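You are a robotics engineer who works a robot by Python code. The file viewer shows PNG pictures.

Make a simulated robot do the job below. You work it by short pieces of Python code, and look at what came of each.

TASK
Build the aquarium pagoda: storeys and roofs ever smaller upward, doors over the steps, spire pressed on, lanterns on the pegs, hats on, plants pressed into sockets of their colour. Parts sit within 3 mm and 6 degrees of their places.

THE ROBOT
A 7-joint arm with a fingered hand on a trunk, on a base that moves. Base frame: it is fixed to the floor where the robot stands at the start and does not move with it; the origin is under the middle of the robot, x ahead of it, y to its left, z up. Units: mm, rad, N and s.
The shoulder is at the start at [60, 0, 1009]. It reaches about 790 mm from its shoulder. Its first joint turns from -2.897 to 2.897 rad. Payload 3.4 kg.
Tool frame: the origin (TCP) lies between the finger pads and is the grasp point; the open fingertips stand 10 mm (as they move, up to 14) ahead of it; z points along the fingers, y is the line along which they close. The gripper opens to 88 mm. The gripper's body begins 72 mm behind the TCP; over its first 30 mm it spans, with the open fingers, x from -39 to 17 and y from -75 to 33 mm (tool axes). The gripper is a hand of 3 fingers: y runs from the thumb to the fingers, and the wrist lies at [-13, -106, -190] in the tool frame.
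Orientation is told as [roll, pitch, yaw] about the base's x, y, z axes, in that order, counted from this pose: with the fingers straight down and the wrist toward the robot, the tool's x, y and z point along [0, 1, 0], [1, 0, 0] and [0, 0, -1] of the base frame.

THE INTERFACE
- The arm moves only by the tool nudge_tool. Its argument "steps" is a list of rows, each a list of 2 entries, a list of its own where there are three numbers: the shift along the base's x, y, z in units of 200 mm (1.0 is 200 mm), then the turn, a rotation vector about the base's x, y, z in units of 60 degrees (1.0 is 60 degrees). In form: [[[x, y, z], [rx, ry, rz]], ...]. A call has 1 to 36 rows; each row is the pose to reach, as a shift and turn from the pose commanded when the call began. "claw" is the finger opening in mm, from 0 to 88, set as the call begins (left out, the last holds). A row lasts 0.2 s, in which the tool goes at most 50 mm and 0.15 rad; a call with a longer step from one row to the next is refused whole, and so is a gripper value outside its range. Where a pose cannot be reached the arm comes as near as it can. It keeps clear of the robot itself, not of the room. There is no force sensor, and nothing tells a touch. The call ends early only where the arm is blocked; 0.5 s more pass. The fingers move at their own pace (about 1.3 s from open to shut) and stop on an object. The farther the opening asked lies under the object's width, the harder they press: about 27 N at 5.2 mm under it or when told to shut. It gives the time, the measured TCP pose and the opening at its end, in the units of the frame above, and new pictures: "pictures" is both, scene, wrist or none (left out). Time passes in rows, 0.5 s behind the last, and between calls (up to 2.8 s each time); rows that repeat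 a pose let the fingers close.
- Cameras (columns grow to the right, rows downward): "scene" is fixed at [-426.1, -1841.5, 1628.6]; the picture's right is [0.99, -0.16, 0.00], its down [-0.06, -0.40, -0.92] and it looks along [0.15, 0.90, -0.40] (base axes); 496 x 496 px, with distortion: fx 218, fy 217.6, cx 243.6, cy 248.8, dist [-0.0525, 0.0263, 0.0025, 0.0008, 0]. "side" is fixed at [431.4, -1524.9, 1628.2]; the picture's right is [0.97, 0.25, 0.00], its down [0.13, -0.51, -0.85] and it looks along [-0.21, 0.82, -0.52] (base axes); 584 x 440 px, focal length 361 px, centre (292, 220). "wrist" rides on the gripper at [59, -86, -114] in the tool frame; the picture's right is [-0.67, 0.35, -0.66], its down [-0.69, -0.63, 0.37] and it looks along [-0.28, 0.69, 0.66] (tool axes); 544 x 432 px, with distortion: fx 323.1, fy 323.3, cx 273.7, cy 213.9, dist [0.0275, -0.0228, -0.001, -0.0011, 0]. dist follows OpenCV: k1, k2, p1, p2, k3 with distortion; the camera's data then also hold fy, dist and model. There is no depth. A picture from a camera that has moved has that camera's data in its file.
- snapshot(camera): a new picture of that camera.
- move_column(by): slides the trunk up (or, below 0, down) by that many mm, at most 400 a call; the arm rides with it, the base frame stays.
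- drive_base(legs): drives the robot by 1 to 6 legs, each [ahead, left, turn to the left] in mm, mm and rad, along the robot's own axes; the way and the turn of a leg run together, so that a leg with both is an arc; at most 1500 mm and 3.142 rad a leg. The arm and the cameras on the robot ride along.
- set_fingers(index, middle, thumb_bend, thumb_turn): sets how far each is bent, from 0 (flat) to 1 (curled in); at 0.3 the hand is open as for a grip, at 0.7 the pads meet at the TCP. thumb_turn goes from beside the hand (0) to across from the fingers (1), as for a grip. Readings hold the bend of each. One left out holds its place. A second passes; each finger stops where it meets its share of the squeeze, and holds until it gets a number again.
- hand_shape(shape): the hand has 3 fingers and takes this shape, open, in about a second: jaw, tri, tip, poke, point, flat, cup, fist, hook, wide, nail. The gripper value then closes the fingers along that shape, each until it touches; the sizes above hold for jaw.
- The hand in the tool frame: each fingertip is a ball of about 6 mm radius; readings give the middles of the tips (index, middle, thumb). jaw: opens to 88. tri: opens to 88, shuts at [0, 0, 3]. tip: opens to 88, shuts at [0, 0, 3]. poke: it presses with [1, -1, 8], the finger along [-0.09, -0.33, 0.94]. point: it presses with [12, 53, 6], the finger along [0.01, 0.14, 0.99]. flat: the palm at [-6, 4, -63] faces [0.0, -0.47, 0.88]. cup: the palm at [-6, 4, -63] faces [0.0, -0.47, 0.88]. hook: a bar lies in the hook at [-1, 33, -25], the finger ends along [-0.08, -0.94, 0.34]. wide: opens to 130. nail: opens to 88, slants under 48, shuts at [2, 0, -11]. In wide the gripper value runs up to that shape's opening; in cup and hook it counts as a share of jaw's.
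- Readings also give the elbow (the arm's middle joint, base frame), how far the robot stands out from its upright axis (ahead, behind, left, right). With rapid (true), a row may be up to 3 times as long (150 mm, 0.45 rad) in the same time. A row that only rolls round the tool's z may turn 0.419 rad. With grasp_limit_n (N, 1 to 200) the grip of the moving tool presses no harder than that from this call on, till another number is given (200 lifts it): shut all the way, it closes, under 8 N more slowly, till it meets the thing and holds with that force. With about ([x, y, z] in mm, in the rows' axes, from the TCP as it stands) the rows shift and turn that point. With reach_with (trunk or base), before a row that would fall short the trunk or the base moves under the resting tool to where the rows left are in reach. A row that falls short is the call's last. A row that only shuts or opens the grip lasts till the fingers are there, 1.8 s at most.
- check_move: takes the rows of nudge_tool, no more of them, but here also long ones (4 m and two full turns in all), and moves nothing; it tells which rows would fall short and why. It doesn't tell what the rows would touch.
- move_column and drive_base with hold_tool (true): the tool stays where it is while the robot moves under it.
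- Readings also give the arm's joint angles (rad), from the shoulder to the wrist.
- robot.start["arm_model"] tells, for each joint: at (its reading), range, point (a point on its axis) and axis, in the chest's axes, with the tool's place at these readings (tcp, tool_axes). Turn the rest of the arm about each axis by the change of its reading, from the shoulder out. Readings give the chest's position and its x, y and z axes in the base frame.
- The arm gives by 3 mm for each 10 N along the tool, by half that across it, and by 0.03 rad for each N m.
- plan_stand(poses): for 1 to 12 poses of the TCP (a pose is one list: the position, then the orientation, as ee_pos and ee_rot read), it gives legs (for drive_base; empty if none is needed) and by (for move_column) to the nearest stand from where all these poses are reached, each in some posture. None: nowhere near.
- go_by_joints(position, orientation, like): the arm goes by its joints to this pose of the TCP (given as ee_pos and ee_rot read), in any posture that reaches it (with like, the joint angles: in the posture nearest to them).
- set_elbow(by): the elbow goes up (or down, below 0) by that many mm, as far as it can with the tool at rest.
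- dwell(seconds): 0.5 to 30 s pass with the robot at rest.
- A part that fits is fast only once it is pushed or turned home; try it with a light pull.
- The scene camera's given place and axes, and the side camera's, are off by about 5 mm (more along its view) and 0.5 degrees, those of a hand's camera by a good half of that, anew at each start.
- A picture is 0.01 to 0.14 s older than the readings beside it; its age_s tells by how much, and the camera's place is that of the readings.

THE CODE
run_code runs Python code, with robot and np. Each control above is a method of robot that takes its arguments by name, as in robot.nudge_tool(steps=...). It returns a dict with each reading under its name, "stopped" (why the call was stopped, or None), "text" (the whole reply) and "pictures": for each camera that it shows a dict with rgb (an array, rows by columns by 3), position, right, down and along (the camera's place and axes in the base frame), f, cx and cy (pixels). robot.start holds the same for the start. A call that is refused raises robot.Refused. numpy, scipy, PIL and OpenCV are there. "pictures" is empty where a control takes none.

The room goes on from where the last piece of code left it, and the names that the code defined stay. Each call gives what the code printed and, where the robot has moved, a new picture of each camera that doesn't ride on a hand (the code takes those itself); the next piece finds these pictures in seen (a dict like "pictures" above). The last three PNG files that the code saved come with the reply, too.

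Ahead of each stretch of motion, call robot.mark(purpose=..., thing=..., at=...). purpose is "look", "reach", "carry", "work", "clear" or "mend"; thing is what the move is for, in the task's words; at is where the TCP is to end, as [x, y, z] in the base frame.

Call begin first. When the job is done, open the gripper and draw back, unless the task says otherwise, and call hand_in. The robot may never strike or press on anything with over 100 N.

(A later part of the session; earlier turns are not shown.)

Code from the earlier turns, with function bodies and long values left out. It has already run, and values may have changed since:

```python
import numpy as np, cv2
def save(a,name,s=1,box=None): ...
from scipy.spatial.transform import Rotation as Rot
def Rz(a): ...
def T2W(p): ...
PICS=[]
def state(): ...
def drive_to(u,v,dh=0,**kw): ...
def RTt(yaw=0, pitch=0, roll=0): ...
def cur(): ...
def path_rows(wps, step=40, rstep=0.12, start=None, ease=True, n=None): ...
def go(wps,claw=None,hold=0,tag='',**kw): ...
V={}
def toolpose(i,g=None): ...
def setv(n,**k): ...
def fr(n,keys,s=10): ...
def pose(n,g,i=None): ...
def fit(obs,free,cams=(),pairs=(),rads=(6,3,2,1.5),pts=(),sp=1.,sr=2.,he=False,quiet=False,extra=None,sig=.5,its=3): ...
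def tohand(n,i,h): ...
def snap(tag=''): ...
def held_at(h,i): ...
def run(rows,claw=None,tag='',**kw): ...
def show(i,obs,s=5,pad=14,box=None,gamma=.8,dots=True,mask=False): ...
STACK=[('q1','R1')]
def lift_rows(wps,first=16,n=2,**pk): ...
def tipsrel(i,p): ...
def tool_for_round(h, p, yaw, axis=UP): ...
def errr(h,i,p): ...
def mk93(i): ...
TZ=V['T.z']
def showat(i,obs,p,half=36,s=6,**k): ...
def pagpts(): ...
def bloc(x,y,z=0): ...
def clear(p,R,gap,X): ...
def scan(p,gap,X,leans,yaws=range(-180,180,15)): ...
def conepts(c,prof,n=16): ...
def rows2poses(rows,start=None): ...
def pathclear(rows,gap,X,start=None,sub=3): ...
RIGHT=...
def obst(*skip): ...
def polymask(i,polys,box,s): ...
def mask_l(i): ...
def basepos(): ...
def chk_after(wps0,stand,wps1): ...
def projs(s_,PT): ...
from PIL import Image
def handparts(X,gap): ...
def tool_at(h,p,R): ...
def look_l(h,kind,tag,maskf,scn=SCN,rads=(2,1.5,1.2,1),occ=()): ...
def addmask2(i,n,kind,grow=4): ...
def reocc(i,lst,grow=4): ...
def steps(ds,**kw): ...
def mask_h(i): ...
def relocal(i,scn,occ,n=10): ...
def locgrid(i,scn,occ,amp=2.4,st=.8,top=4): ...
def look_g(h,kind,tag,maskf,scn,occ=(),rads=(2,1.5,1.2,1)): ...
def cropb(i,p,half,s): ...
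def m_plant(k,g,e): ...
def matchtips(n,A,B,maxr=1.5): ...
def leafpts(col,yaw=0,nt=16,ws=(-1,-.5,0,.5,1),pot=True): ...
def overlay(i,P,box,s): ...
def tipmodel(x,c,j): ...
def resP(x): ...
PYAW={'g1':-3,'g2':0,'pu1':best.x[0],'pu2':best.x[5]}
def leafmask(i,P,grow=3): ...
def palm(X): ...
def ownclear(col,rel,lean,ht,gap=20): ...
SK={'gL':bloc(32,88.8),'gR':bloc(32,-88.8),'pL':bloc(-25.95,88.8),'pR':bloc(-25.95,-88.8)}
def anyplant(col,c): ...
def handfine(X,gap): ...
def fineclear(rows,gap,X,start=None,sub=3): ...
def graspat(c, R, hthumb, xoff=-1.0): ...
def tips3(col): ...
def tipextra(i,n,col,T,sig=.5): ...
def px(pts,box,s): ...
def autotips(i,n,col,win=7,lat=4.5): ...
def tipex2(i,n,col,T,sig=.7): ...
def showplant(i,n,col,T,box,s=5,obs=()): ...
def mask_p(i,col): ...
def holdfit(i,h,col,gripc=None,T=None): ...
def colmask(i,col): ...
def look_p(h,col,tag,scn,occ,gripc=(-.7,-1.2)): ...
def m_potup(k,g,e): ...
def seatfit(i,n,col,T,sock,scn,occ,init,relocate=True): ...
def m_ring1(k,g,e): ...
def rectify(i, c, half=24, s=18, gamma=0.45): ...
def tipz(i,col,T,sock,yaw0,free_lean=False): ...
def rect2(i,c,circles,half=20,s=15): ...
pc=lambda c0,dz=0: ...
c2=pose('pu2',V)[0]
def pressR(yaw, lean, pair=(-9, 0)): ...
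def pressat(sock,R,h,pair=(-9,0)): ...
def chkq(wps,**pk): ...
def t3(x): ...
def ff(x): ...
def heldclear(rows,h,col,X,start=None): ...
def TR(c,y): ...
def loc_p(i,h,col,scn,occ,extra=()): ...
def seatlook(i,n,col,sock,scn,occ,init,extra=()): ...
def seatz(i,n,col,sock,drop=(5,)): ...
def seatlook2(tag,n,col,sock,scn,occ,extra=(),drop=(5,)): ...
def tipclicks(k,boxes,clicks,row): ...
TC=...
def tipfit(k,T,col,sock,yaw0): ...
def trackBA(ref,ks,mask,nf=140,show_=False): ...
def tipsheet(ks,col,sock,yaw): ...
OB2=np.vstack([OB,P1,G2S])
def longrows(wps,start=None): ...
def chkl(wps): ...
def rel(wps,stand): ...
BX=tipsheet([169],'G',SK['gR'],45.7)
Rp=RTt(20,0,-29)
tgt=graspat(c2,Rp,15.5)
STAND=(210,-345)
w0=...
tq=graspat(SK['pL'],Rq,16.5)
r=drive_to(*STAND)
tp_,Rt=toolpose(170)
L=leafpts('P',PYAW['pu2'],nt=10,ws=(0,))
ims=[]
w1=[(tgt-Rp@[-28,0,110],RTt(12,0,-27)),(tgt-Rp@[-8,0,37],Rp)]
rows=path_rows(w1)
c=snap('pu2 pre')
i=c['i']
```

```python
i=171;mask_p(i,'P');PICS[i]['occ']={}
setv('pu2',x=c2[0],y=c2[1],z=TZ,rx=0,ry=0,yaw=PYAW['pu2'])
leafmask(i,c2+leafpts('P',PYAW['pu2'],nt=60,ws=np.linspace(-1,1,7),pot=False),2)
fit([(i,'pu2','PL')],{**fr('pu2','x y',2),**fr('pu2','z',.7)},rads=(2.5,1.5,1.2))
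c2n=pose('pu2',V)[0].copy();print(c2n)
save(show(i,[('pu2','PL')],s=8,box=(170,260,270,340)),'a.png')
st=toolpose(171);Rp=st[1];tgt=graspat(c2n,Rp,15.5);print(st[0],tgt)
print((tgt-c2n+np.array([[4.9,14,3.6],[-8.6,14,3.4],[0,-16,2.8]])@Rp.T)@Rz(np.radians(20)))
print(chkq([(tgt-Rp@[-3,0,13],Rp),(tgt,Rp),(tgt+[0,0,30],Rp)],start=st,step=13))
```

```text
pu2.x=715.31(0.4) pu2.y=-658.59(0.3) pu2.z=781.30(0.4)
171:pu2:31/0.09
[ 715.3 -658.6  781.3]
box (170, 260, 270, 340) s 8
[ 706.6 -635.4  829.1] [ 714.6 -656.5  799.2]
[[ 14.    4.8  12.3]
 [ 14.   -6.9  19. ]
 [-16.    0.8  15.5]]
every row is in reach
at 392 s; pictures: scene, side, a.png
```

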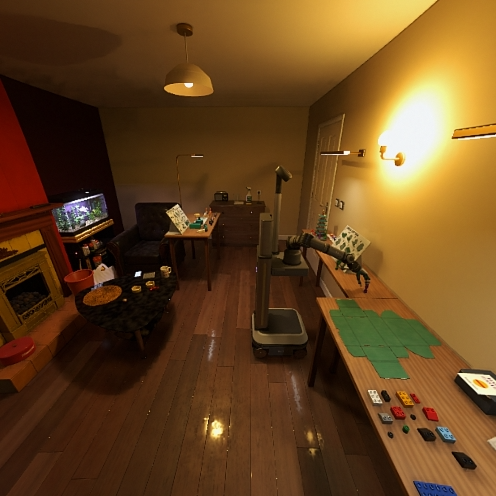

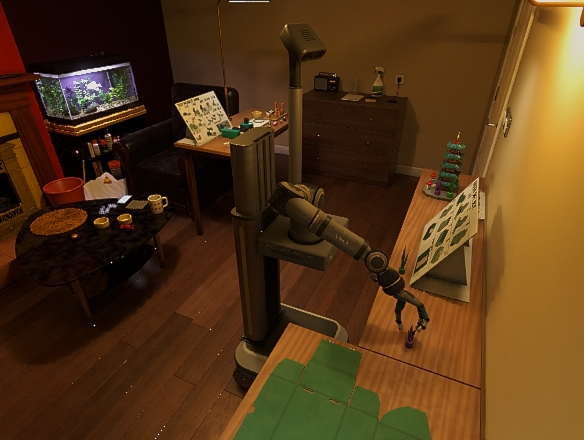

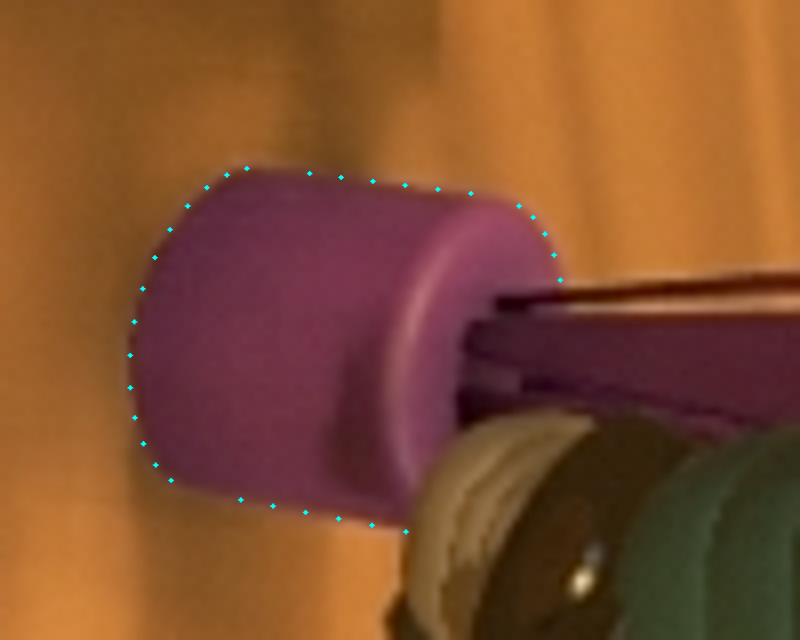

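```python
go([(tgt-Rp@[-3,0,13],Rp),(tgt,Rp)],start=st,step=13,claw=33)
c=snap('pu2 at');i=c['i'];mask_p(i,'P');PICS[i]['occ']={}
setv('pu2b',x=c2n[0],y=c2n[1],z=c2n[2],rx=0,ry=0,yaw=PYAW['pu2'])
leafmask(i,c2n+leafpts('P',PYAW['pu2'],nt=60,ws=np.linspace(-1,1,7),pot=False),2)
fit([(i,'pu2b','PL')],{**fr('pu2b','x y',1.5),**fr('pu2b','z',.7)},rads=(2.5,1.5,1.2))
tipsrel(i,pose('pu2b',V)[0])
save(show(i,[('pu2b','PL')],s=6,box=(200,210,350,350)),'a.png')
```

```text
t 393.3 tcpT [ 714.4 -655.9  799.2] rpyT(deg) [-29.    0.3  20.2] gap 33.3 baseT [ 205.8 -344.2] 0.3 q [-1.588, -1.159, -2.004, 1.733, -1.646, 0.363, -0.159] elbowT [ 304.3 -583.2 1099.8] chest z 1006.8
["joints allow a turn about the tool's z of: [0.0, 0.0]"]
pic 172
pu2b.x=714.47(0.4) pu2b.y=-658.01(0.2) pu2b.z=781.25(0.3)
172:pu2b:29/0.21
tips rel. to the part (ahead,left,up) [[24.0, 6.0, 12.5], [24.4, -6.9, 19.1], [-22.2, 0.6, 15.6]] tcp [ 0.8  2.2 17.4]
box (200, 210, 350, 350) s 6
at 393 s; pictures: scene, side, a.png
```

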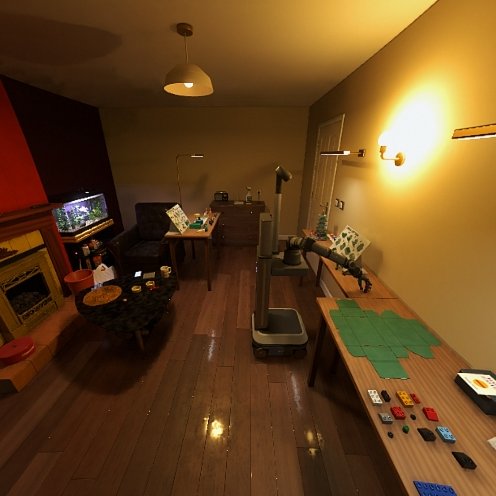

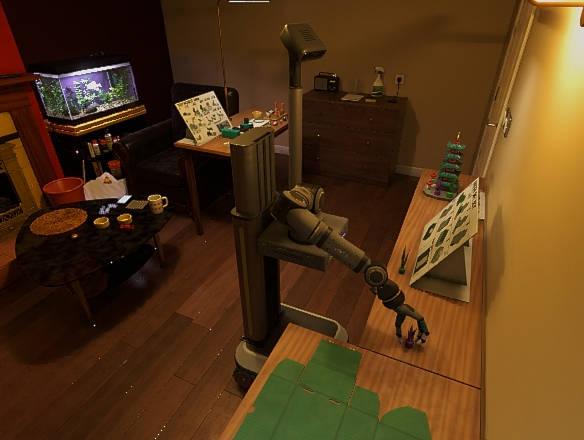

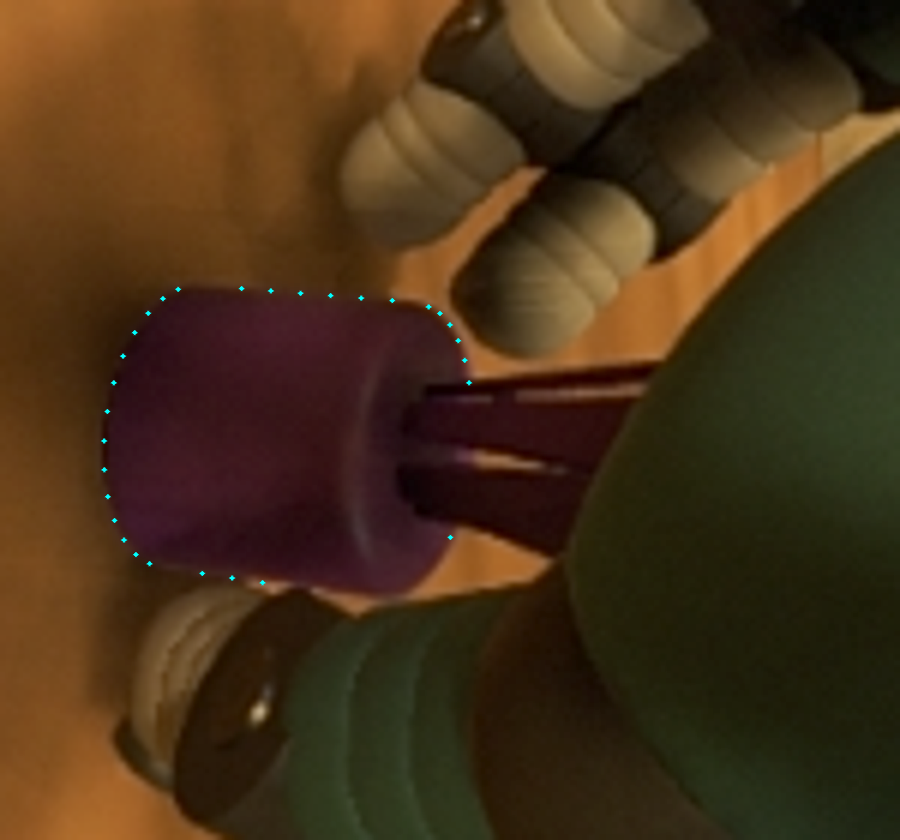

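```python
steps([(0,0,0)]*5,claw=14,grasp_limit_n=2)
c=snap('pu2 closed');i=c['i'];tohand('pu2b',i,'H18')
def holdpot(i,h,col,gripc=(-.9,-1.2),sig=(.6,.7)):
    mask_p(i,col);PICS[i]['occ']={};m0=PICS[i]['mask'].copy()
    q,Rq=pose(h,V,i);leafmask(i,q+leafpts(col,0,nt=60,ws=np.linspace(-1,1,7),pot=False)@Rq.T,2)
    def ex(g):
        q=np.array([g[h+'.x'],g[h+'.y'],g[h+'.z']]);a=Rot.from_rotvec(np.radians([g[h+'.rx'],g[h+'.ry'],0])).as_matrix()[:,2]
        c=q+a*(-2.7-q[2])/a[2];return np.array([(c[0]-gripc[0])/sig[0],(c[1]-gripc[1])/sig[1]])
    fit([(i,h,'PL')],{**fr(h,'x y z',1.5),**fr(h,'rx ry',3)},rads=(2.5,1.5,1.2),extra=ex);PICS[i]['mask']=m0
    q,Rq=held_at(h,i);print('held',q,'lean',np.degrees(Rq[:2,2]));tipsrel(i,q)
holdpot(i,'H18','P')
im1=show(i,[('H18','PL')],s=6,box=(200,210,350,350))
p,R=cur()
robot.mark(purpose='carry',thing='purple plant',at=T2W(tq).tolist())
run(lift_rows([(p+[-12,14,45],R)],first=14,n=2,step=18))
c=snap('pu2 lifted');i=c['i'];holdpot(i,'H18','P')
save(np.hstack([im1,show(i,[('H18','PL')],s=6,box=(200,210,350,350))]),'a.png')
```

```text
t 395.1 tcpT [ 714.4 -655.8  799.3] rpyT(deg) [-29.    0.2  20.2] gap 17.9 baseT [ 205.8 -344.2] 0.3 q [-1.588, -1.157, -2.004, 1.733, -1.648, 0.363, -0.157] elbowT [ 304.3 -583.2 1099.8] chest z 1006.8
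[[4.6, 13.2, 2.2], [-9.2, 13.0, 2.6], [-0.7, -16.9, 1.8]]
pic 173
H18.x=-1.14(0.4) H18.y=5.78(0.3) H18.z=-17.29(0.5) H18.rx=26.62(1.5) H18.ry=-1.93(1.3)
173:H18:22/0.20
held [ 714.5 -659.   780.9] lean [-2.4  1.6]
tips rel. to the part (ahead,left,up) [[14.4, 6.3, 13.7], [14.2, -6.0, 20.1], [-15.7, 1.8, 16.7]] tcp [ 1.2  3.3 17.9]
box (200, 210, 350, 350) s 6
t 396.7 tcpT [ 702.7 -641.5  843.5] rpyT(deg) [-29.    0.2  20.1] gap 18.1 baseT [ 205.8 -344.2] 0.3 q [-1.501, -1.054, -1.895, 1.833, -1.536, 0.415, -0.19] elbowT [ 287.2 -574.9 1128.6] chest z 1006.8
pic 174
H18.x=-1.03(0.4) H18.y=5.77(0.3) H18.z=-17.27(0.5) H18.rx=26.55(1.4) H18.ry=-1.92(1.2)
174:H18:23/0.11
held [ 703.1 -644.7  827.3] lean [-2.5  1.6]
tips rel. to the part (ahead,left,up) [[14.2, 6.3, 13.7], [14.0, -6.0, 20.1], [-15.9, 1.8, 16.7]] tcp [ 1.   3.3 17.9]
box (200, 210, 350, 350) s 6
at 397 s; pictures: scene, side, a.png
```

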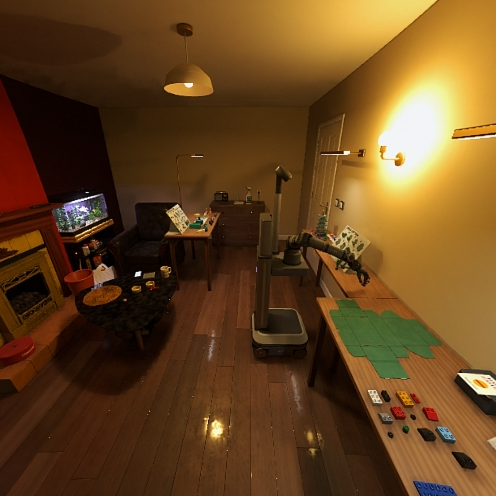

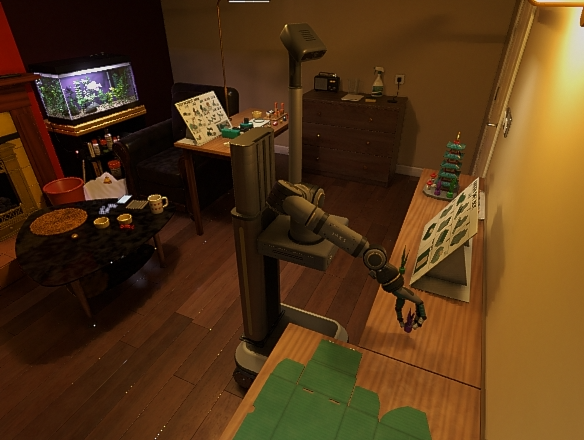

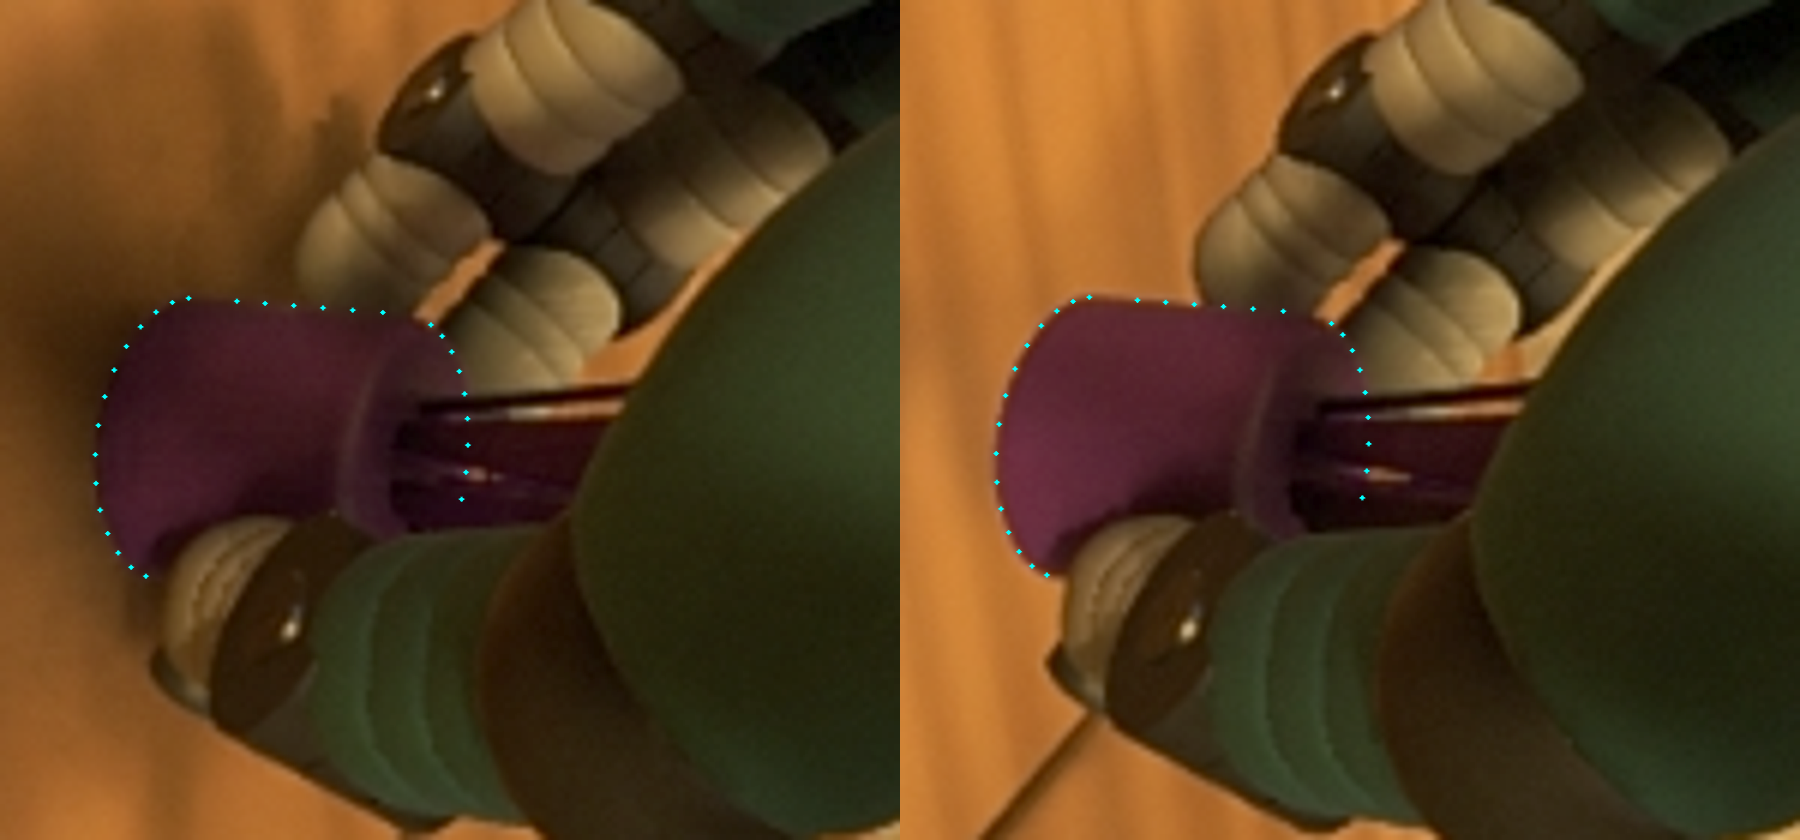

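```python
RIGHT.pop('pu2',None)
def TR(c,y,h='H18'): return tool_for_round(h,np.array(c,float),y)
ST2=(200,400)
w=[TR((665,-550,915),10),TR((630,-420,942),0),TR((578,-225,940),-8)]
rows=path_rows(w);X=np.vstack([OB2,obst()]);pathclear(rows,18,X);heldclear(rows,'H18','P',X)
dv=np.r_[np.array(ST2)-basepos()[:2],0];pe,Re=w[-1]
print('drive',[ '%.0f%s'%(c[0],c[1][0]) for c in [clear(pe+dv*t,Re,18,X) for t in np.linspace(0,1,25)]])
hov=SK['pL']+[0,10,24]
w2=[TR((655,545,880),-6),TR(hov,-5)]
rows2=path_rows(w2,start=(pe+dv,Re));pathclear(rows2,18,X,start=(pe+dv,Re));heldclear(rows2,'H18','P',X,start=(pe+dv,Re))
print(chkq(w+rel(w2+[TR(SK['pL'],-5),(TR(SK['pL'],-5)[0]+[0,0,8],RTt(-5,-6,-20))],ST2)))
```

```text
clearance 162b 149b 137b 122i 103i 91i 89i 66i 52i 52i 59i 79m 103m
held clearance 218 197 174 151 129 114 88 59 47 48 54 77 104
drive ['112m', '136i', '136i', '136i', '137i', '137i', '137i', '137i', '139i', '147i', '158m', '173m', '178b', '150b', '122b', '97b', '77b', '65b', '60i', '59i', '64m', '69i', '70i', '75m', '88m']
clearance 82m 73m 67m 60m 44t 34m
held clearance 106 90 71 56 43 37
every row is in reach
at 397 s; pictures: scene, side
```

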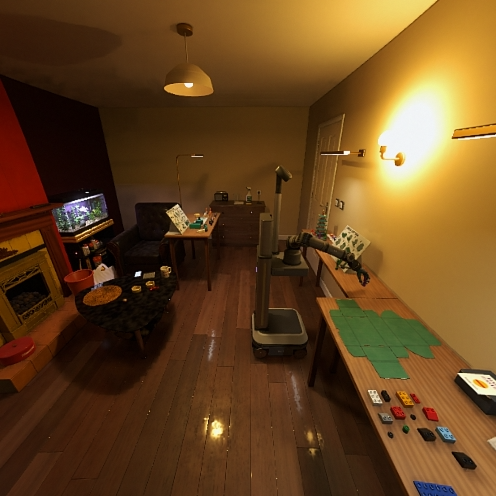

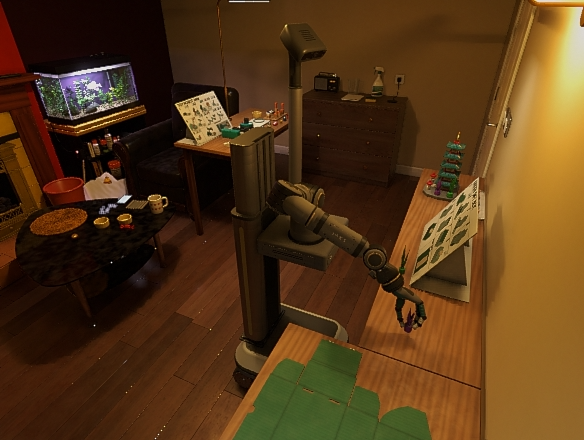

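```python
robot.mark(purpose='carry',thing='purple plant',at=T2W(TR(SK['pL']+[0,0,3],-5)[0]).tolist())
run(rows)
r=drive_to(*ST2);state();print(r['stopped'])
c=snap('pu2 at pagoda');i=c['i'];holdpot(i,'H18','P')
SCL=[('rpL','RG'),('rgL','RG'),('q1','R1'),('q2','R2'),('hL','HAT')]
save(show(i,[('H18','PL')]+SCL,s=2),'a.png')
```

```text
t 400.6 tcpT [ 578.8 -224.4  956.7] rpyT(deg) [-26.4   1.5  -8.5] gap 17.6 baseT [ 205.8 -344.2] 0.3 q [-1.433, -0.08, -0.679, 2.176, -0.908, 1.129, 1.197] elbowT [ 288.3 -337.3 1267.6] chest z 1005.7
t 404.8 tcpT [570.1 517.6 957.9] rpyT(deg) [-26.4   1.6  -8.1] gap 17.6 baseT [205.3 402.6] 0.4 q [-1.431, -0.079, -0.679, 2.176, -0.906, 1.127, 1.197] elbowT [ 281.4  404.1 1265.2] chest z 1006.3
None
pic 175
H18.x=-1.08(0.3) H18.y=5.11(0.3) H18.z=-16.69(0.4) H18.rx=25.50(1.4) H18.ry=-1.60(1.1)
175:H18:25/0.08
held [569.3 515.6 941.8] lean [0.2 1. ]
tips rel. to the part (ahead,left,up) [[14.7, 6.0, 12.8], [14.6, -6.5, 18.6], [-15.4, 1.4, 16.4]] tcp [ 1.6  2.9 17.2]
box (150, 95, 334, 325) s 2
at 405 s; pictures: scene, side, a.png
```

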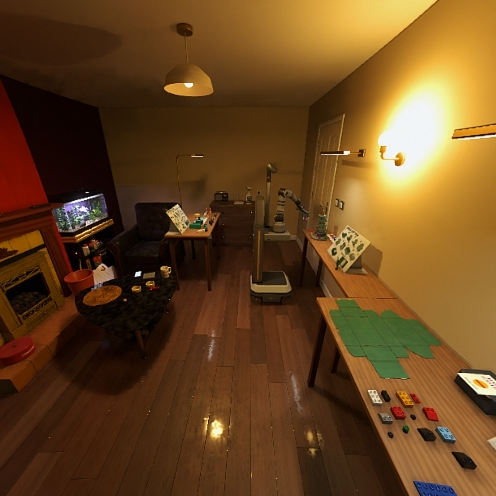

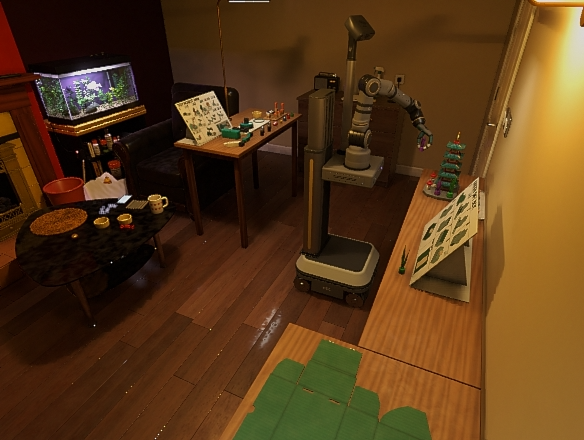

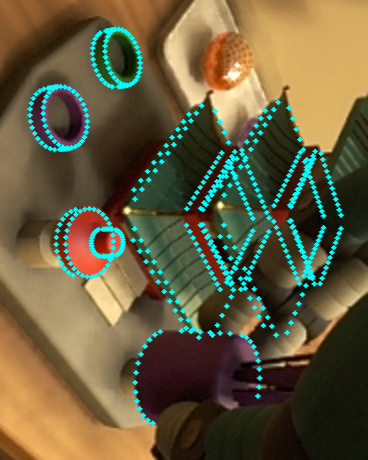

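```python
i=175;PICS[i]['mask']=PICS[i]['handmask'].copy()
locgrid(i,SCL,[('H18','PL')]+list(STACK))
save(show(i,SCL,s=5,box=(140,85,330,290)),'a.png')
save(PICS[i]['rgb'],'b.png',s=2)
print(pose('rpL',V)[0],pose('rgL',V)[0])
```

```text
loc [185, 184, 184, 185] [-0.5  0.3 -0.7 -1.6 -2.4 -3.1] 3.7s
box (140, 85, 330, 290) s 5
[708.6 500.7 799.6] [766.3 496.3 799.6]
at 405 s; pictures: a.png, b.png
```

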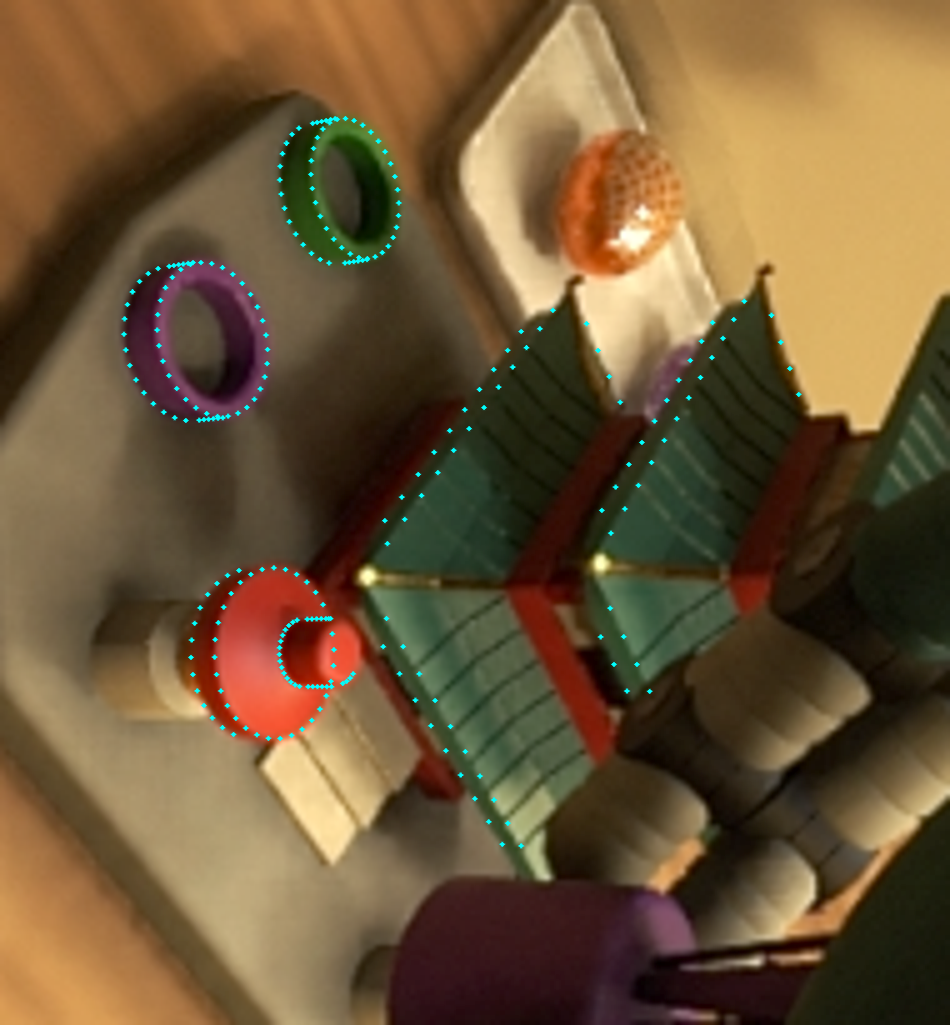

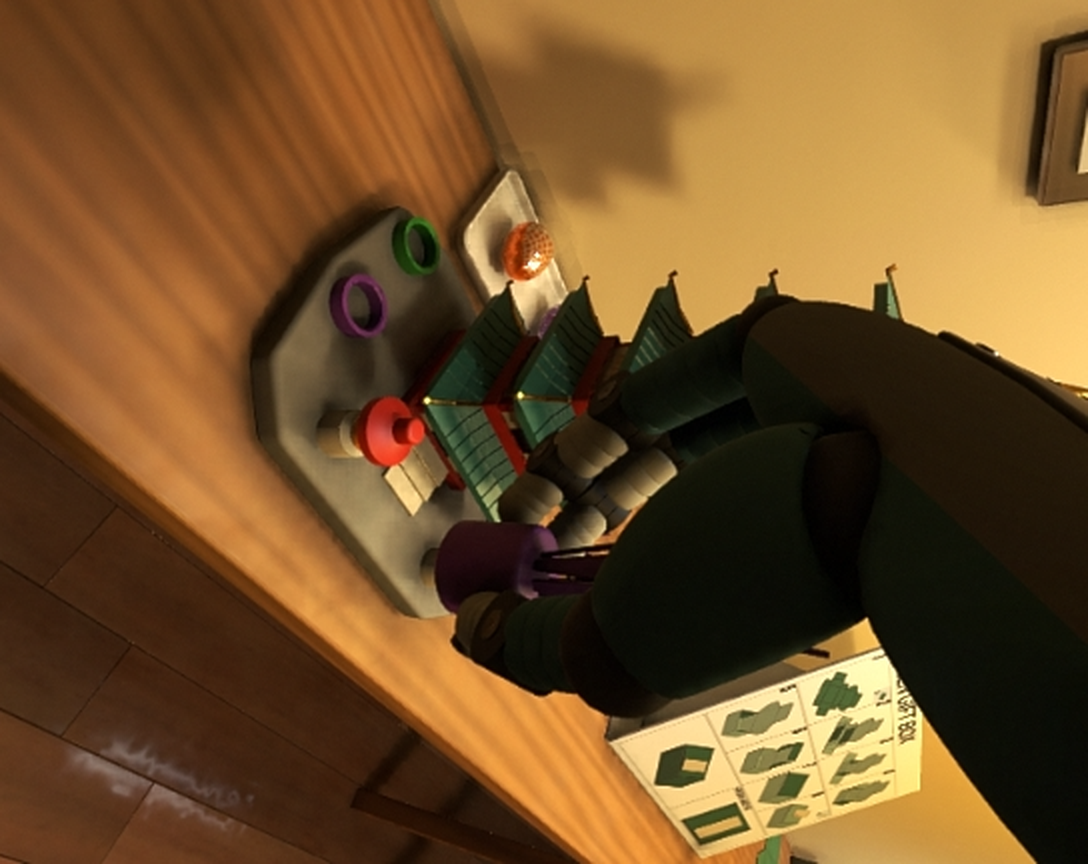

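```python
st=toolpose(175)
w2=[TR((655,542,880),-6),TR(SK['pL']+[-3,8,23],-5)]
rows2=path_rows(w2,start=st,step=32);pathclear(rows2,18,X,start=st);heldclear(rows2,'H18','P',X,start=st)
robot.mark(purpose='carry',thing='purple plant',at=T2W(TR(SK['pL']+[0,0,3],-5)[0]).tolist())
run(rows2)
c=snap('pu2 hover');i=c['i'];holdpot(i,'H18','P');loc_p(i,'H18','P',SCL,list(STACK));errr('H18',i,SK['pL'])
save(show(i,SCL+[('H18','PL')],s=3.2,box=(100,100,400,432)),'a.png')
```

```text
clearance 84m 77m 68m 64m 59m 53t 38t 32m
held clearance 110 98 84 70 60 46 39 35
t 407.6 tcpT [707.6 512.3 840. ] rpyT(deg) [-25.1   1.5  -5.4] gap 17.6 baseT [205.4 402.5] 0.4 q [-1.025, 0.614, -0.651, 1.841, -0.621, 0.546, 0.972] elbowT [ 370.3  536.  1202.3] chest z 1006.3
pic 176
H18.x=-1.03(0.4) H18.y=4.89(0.3) H18.z=-16.74(0.5) H18.rx=23.38(1.5) H18.ry=-2.14(1.3)
176:H18:24/0.26
held [705.1 509.4 822.9] lean [-0.4  1.7]
tips rel. to the part (ahead,left,up) [[14.6, 5.9, 12.9], [14.5, -6.8, 18.4], [-15.4, 1.3, 16.3]] tcp [ 1.5  2.7 17.2]
loc [91, 90, 93, 91] [ 1.4 -1.6  0.7 -3.3 -0.2  0.8] 3.3s
held - target [-1.9  6.9 24.4] lean [-0.4  1.9] cam corr [ 1.4 -1.6  0.7 -3.3 -0.2  0.8]
box (100, 100, 400, 432) s 3.2
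at 408 s; pictures: scene, side, a.png
```

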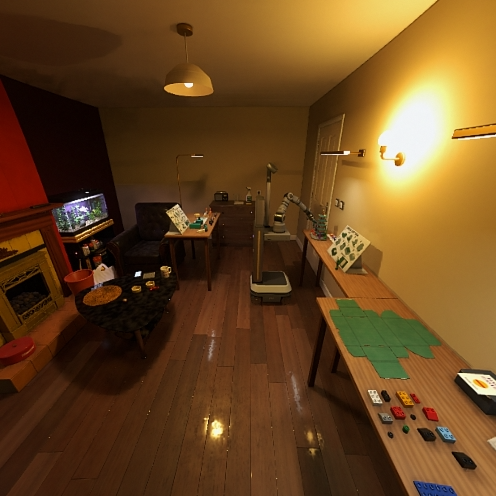

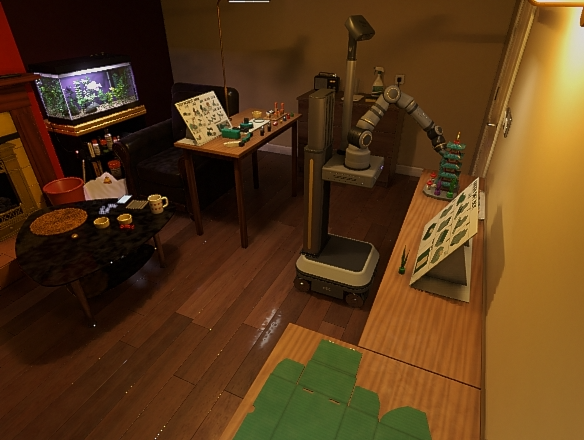

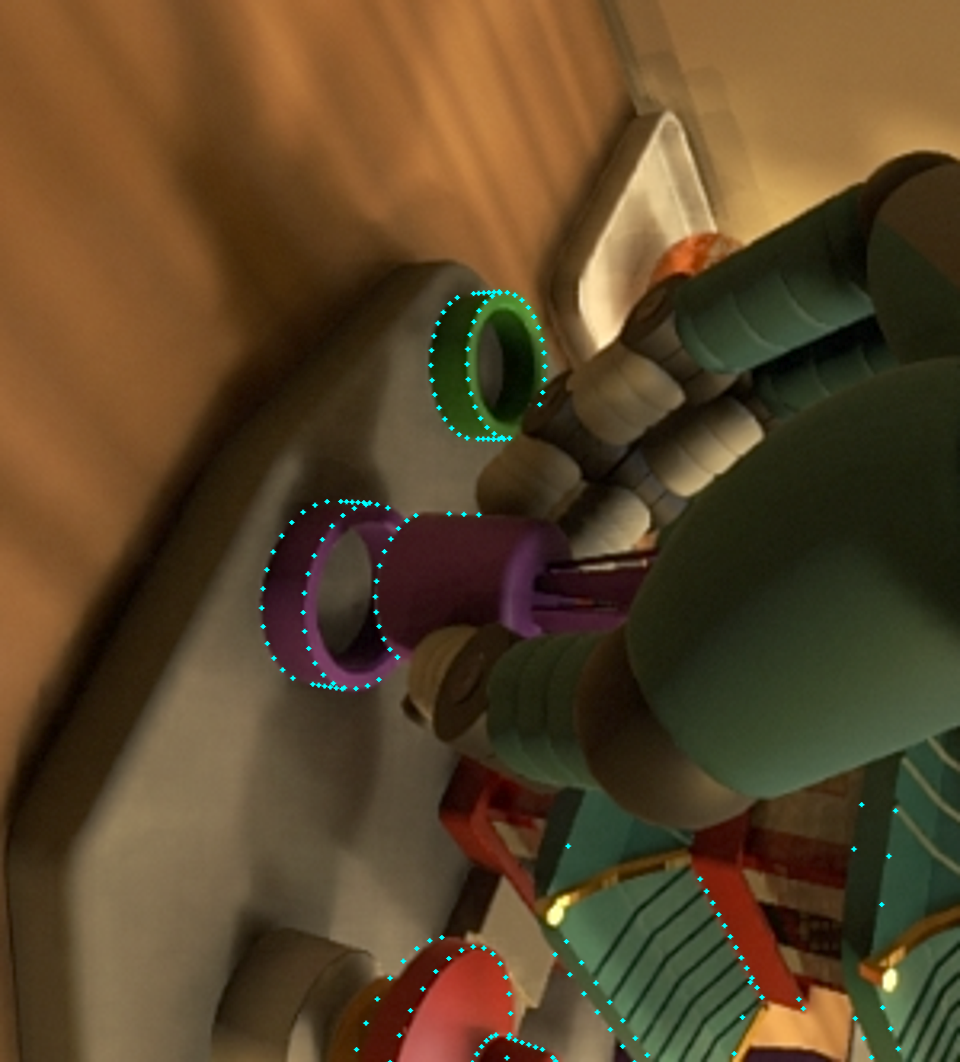

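```python
st=toolpose(176)
go([TR(SK['pL']+[0,1.5,16],-5),TR(SK['pL']+[0,0,10.6],-5)],start=st,step=7)
c=snap('pu2 above');i=c['i'];holdpot(i,'H18','P');loc_p(i,'H18','P',SCL,list(STACK));errr('H18',i,SK['pL'])
save(show(i,SCL+[('H18','PL')],s=3.2,box=(100,100,400,432)),'a.png')
save(showat(i,SCL+[('H18','PL')],SK['pL']+[0,0,14],half=50,s=9),'b.png')
```

```text
t 408.7 tcpT [709.7 504.  826.4] rpyT(deg) [-23.7   2.5  -5.3] gap 17.6 baseT [205.4 402.5] 0.4 q [-0.981, 0.634, -0.635, 1.854, -0.604, 0.49, 0.962] elbowT [ 371.6  533.9 1197.8] chest z 1006.3
["joints allow a turn about the tool's z of: [1.92, -2.618]"]
pic 177
H18.x=-1.14(0.4) H18.y=5.02(0.3) H18.z=-16.89(0.5) H18.rx=24.37(1.5) H18.ry=-1.30(1.3)
177:H18:22/0.15
held [707.8 500.7 808.8] lean [ 1.  -0.9]
tips rel. to the part (ahead,left,up) [[14.9, 5.5, 13.0], [14.9, -7.3, 18.2], [-15.1, 0.8, 16.7]] tcp [ 1.9  2.1 17.4]
loc [65, 65, 65, 66] [ 0.5 -1.  -1.  -1.6 -2.8  1.5] 3.3s
held - target [ 0.2 -1.   8.5] lean [ 0.8 -0.8] cam corr [ 0.5 -1.  -1.  -1.6 -2.8  1.5]
box (100, 100, 400, 432) s 3.2
box (189, 233, 289, 333) s 9
at 409 s; pictures: scene, side, a.png, b.png
```

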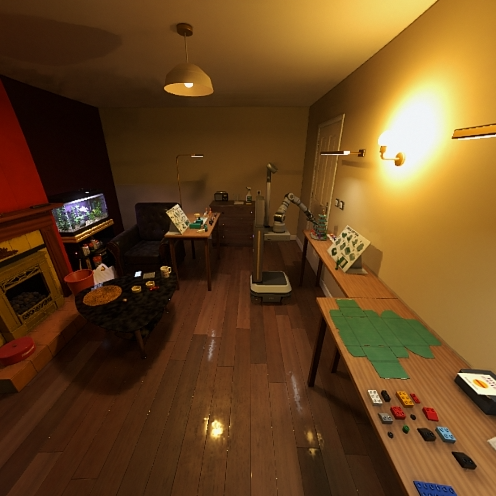

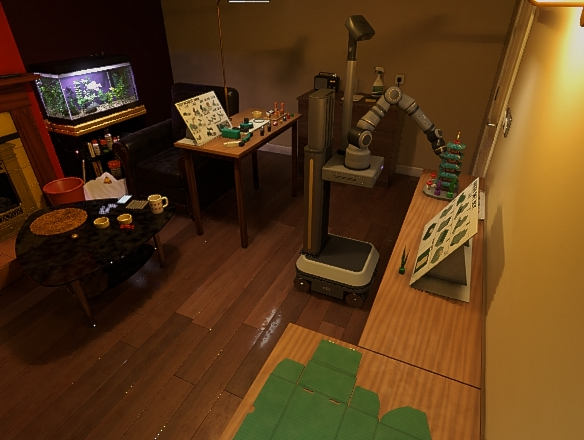

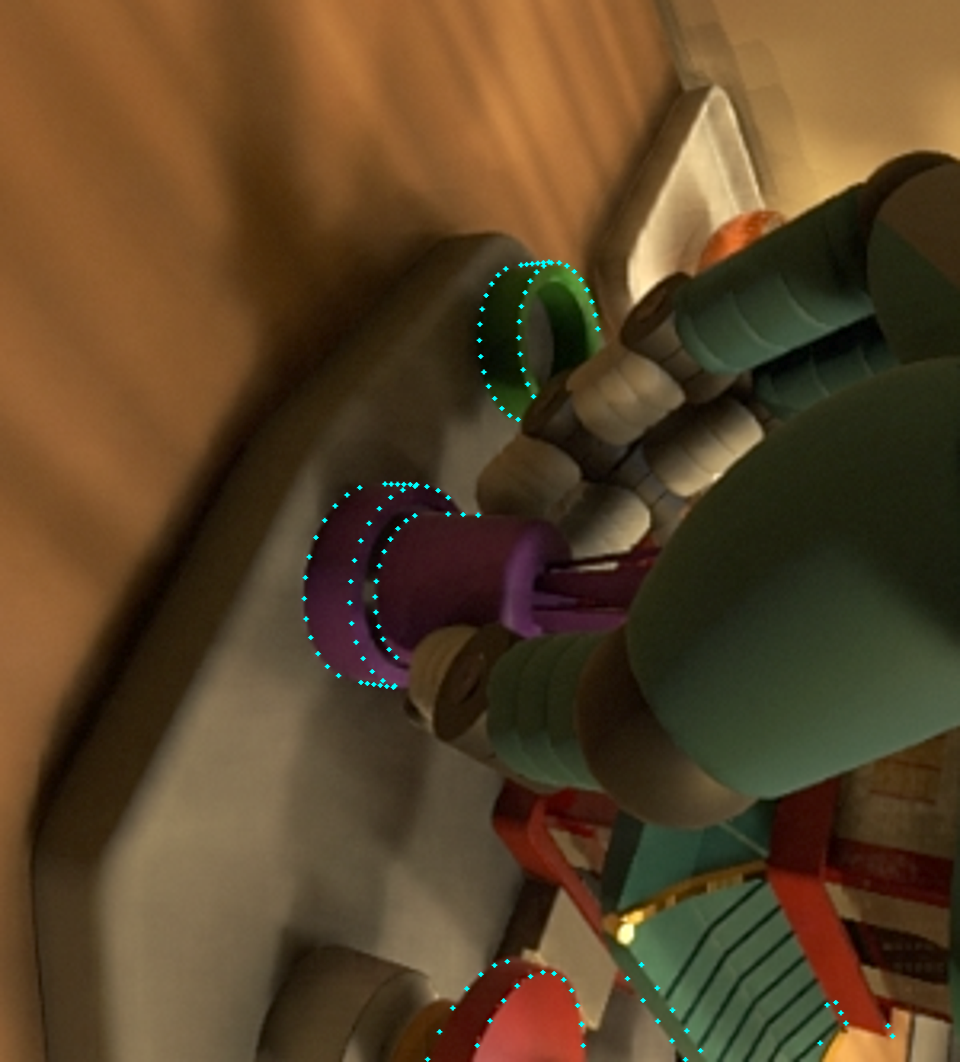

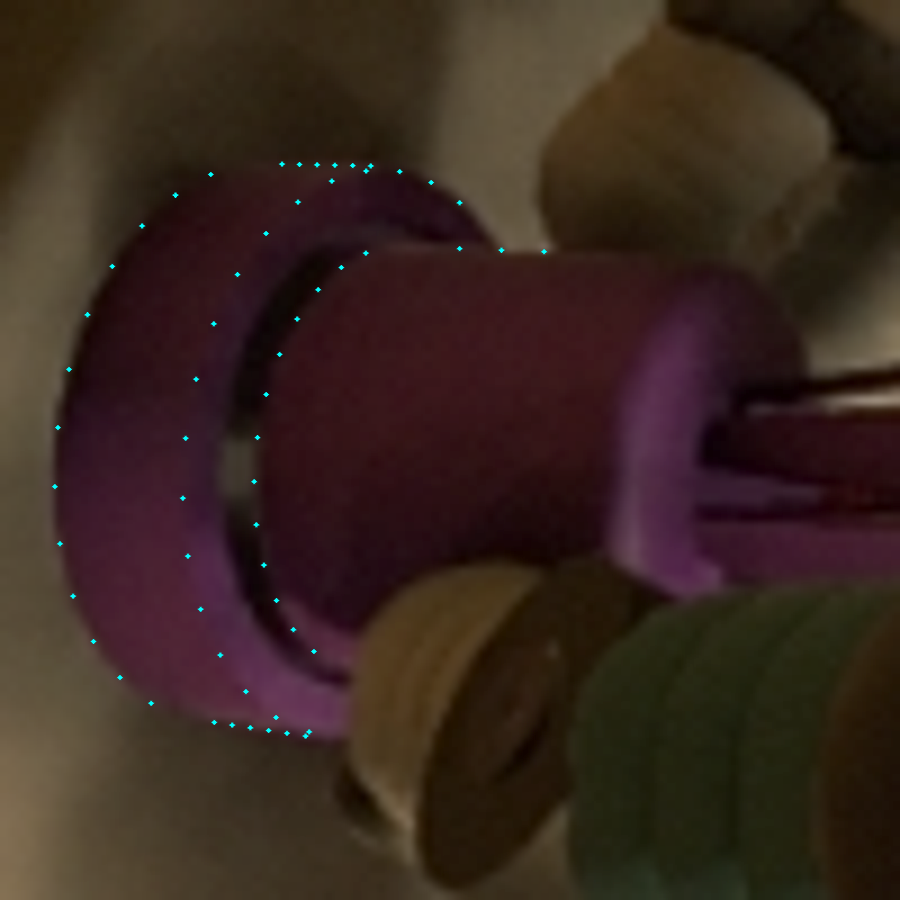

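```python
steps([(-.1,.8,-.2),(-.1,.8,-1.8),(-.1,.8,-3.4),(-.1,.8,-5),(-.1,.8,-6)])
c=snap('pu2 in');i=c['i'];h0=[V['H18.'+s] for s in('x','y','z','rx','ry')]
PICS[i]['mask']=None;mask_p(i,'P');loc_p(i,'H18','P',SCL,list(STACK));errr('H18',i,SK['pL']);tipsrel(i,SK['pL'])
save(np.hstack([show(k,SCL+[('H18','PL')],s=8,box=(190,225,300,335)) for k in(177,i)]),'b.png')
```

```text
t 410.0 tcpT [710.3 504.4 821.7] rpyT(deg) [-23.6   2.3  -5.3] gap 17.6 baseT [205.4 402.4] 0.4 q [-0.983, 0.651, -0.635, 1.852, -0.604, 0.478, 0.974] elbowT [ 374.2  537.5 1198.5] chest z 1006.3
[[4.6, 13.2, 2.2], [-9.1, 14.2, 2.9], [-0.5, -15.6, 2.1]]
pic 178
loc [58, 58, 56, 55] [ 0.6 -1.  -0.7 -1.   0.7  0.2] 3.4s
held - target [-0.6  0.3  4.8] lean [ 1.1 -0.8] cam corr [ 0.6 -1.  -0.7 -1.   0.7  0.2]
tips rel. to the part (ahead,left,up) [[14.3, 5.8, 17.8], [15.5, -7.1, 22.6], [-14.4, 1.1, 21.1]] tcp [ 1.3  2.4 22.2]
box (190, 225, 300, 335) s 8
box (190, 225, 300, 335) s 8
at 410 s; pictures: scene, side, b.png
```

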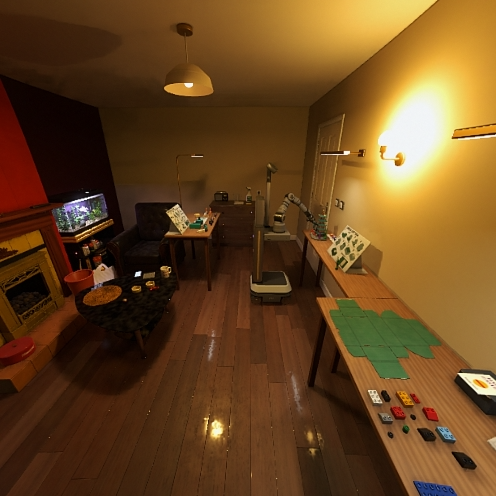

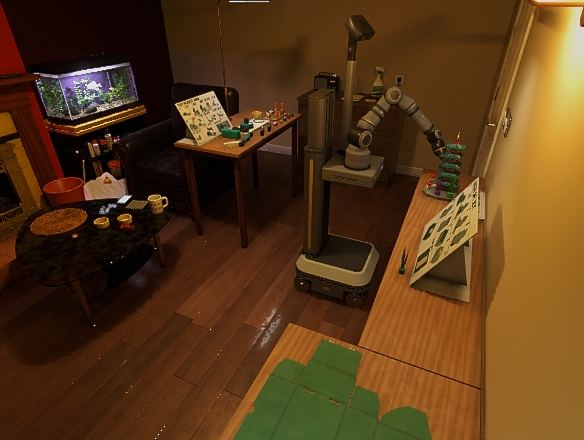

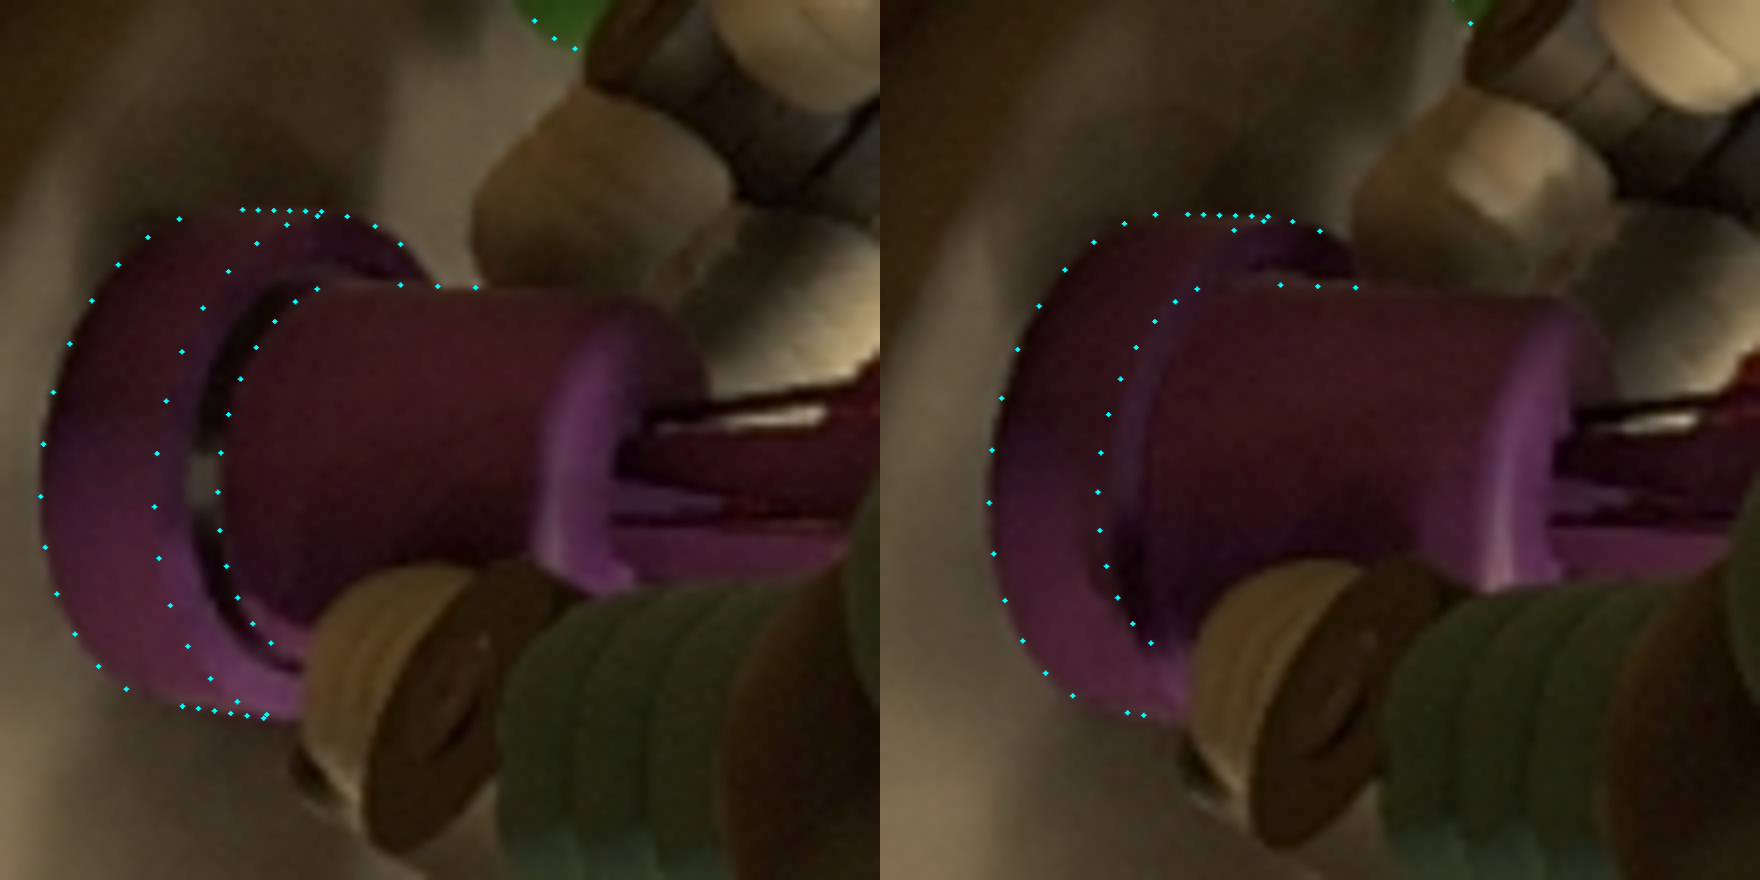

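```python
def enh(k,box,s,g=.5):
    im=np.array(Image.fromarray(PICS[k]['rgb']).crop(box).resize((int((box[2]-box[0])*s),int((box[3]-box[1])*s)),Image.BICUBIC)).astype(float)
    im=cv2.GaussianBlur(im,(0,0),s*.3);im=np.clip(im/np.percentile(im,97),0,1)**g;return (im*255).astype('u1')
save(np.vstack([enh(k,(185,240,315,320),12) for k in(177,178)]),'a.png')
print({k:round(V[k],2) for k in V if k.startswith('PL.') or k.startswith('B.')})
```

```text
{'B.wo': np.float64(68.94), 'B.wi': np.float64(59.75), 'B.h': np.float64(8.18), 'B.ro': np.float64(14.72), 'B.ri': np.float64(11.6), 'B.hs': np.float64(8.44), 'B.px': np.float64(-25.95), 'B.py': np.float64(88.79), 'B.gx': np.float64(32.01), 'B.gy': np.float64(88.84), 'B.lx': np.float64(-76.36), 'B.ly': np.float64(52.05), 'B.rp': np.float64(3.58), 'B.hp': np.float64(11.36), 'B.sw': np.float64(31.74), 'B.sx': np.float64(-35.12), 'B.sd': np.float64(11.2), 'B.sz': np.float64(7.77), 'B.sh': np.float64(2.52), 'B.hi': np.float64(7.32), 'PL.r': np.float64(10.94), 'PL.h': np.float64(20.98)}
at 410 s; pictures: a.png
```

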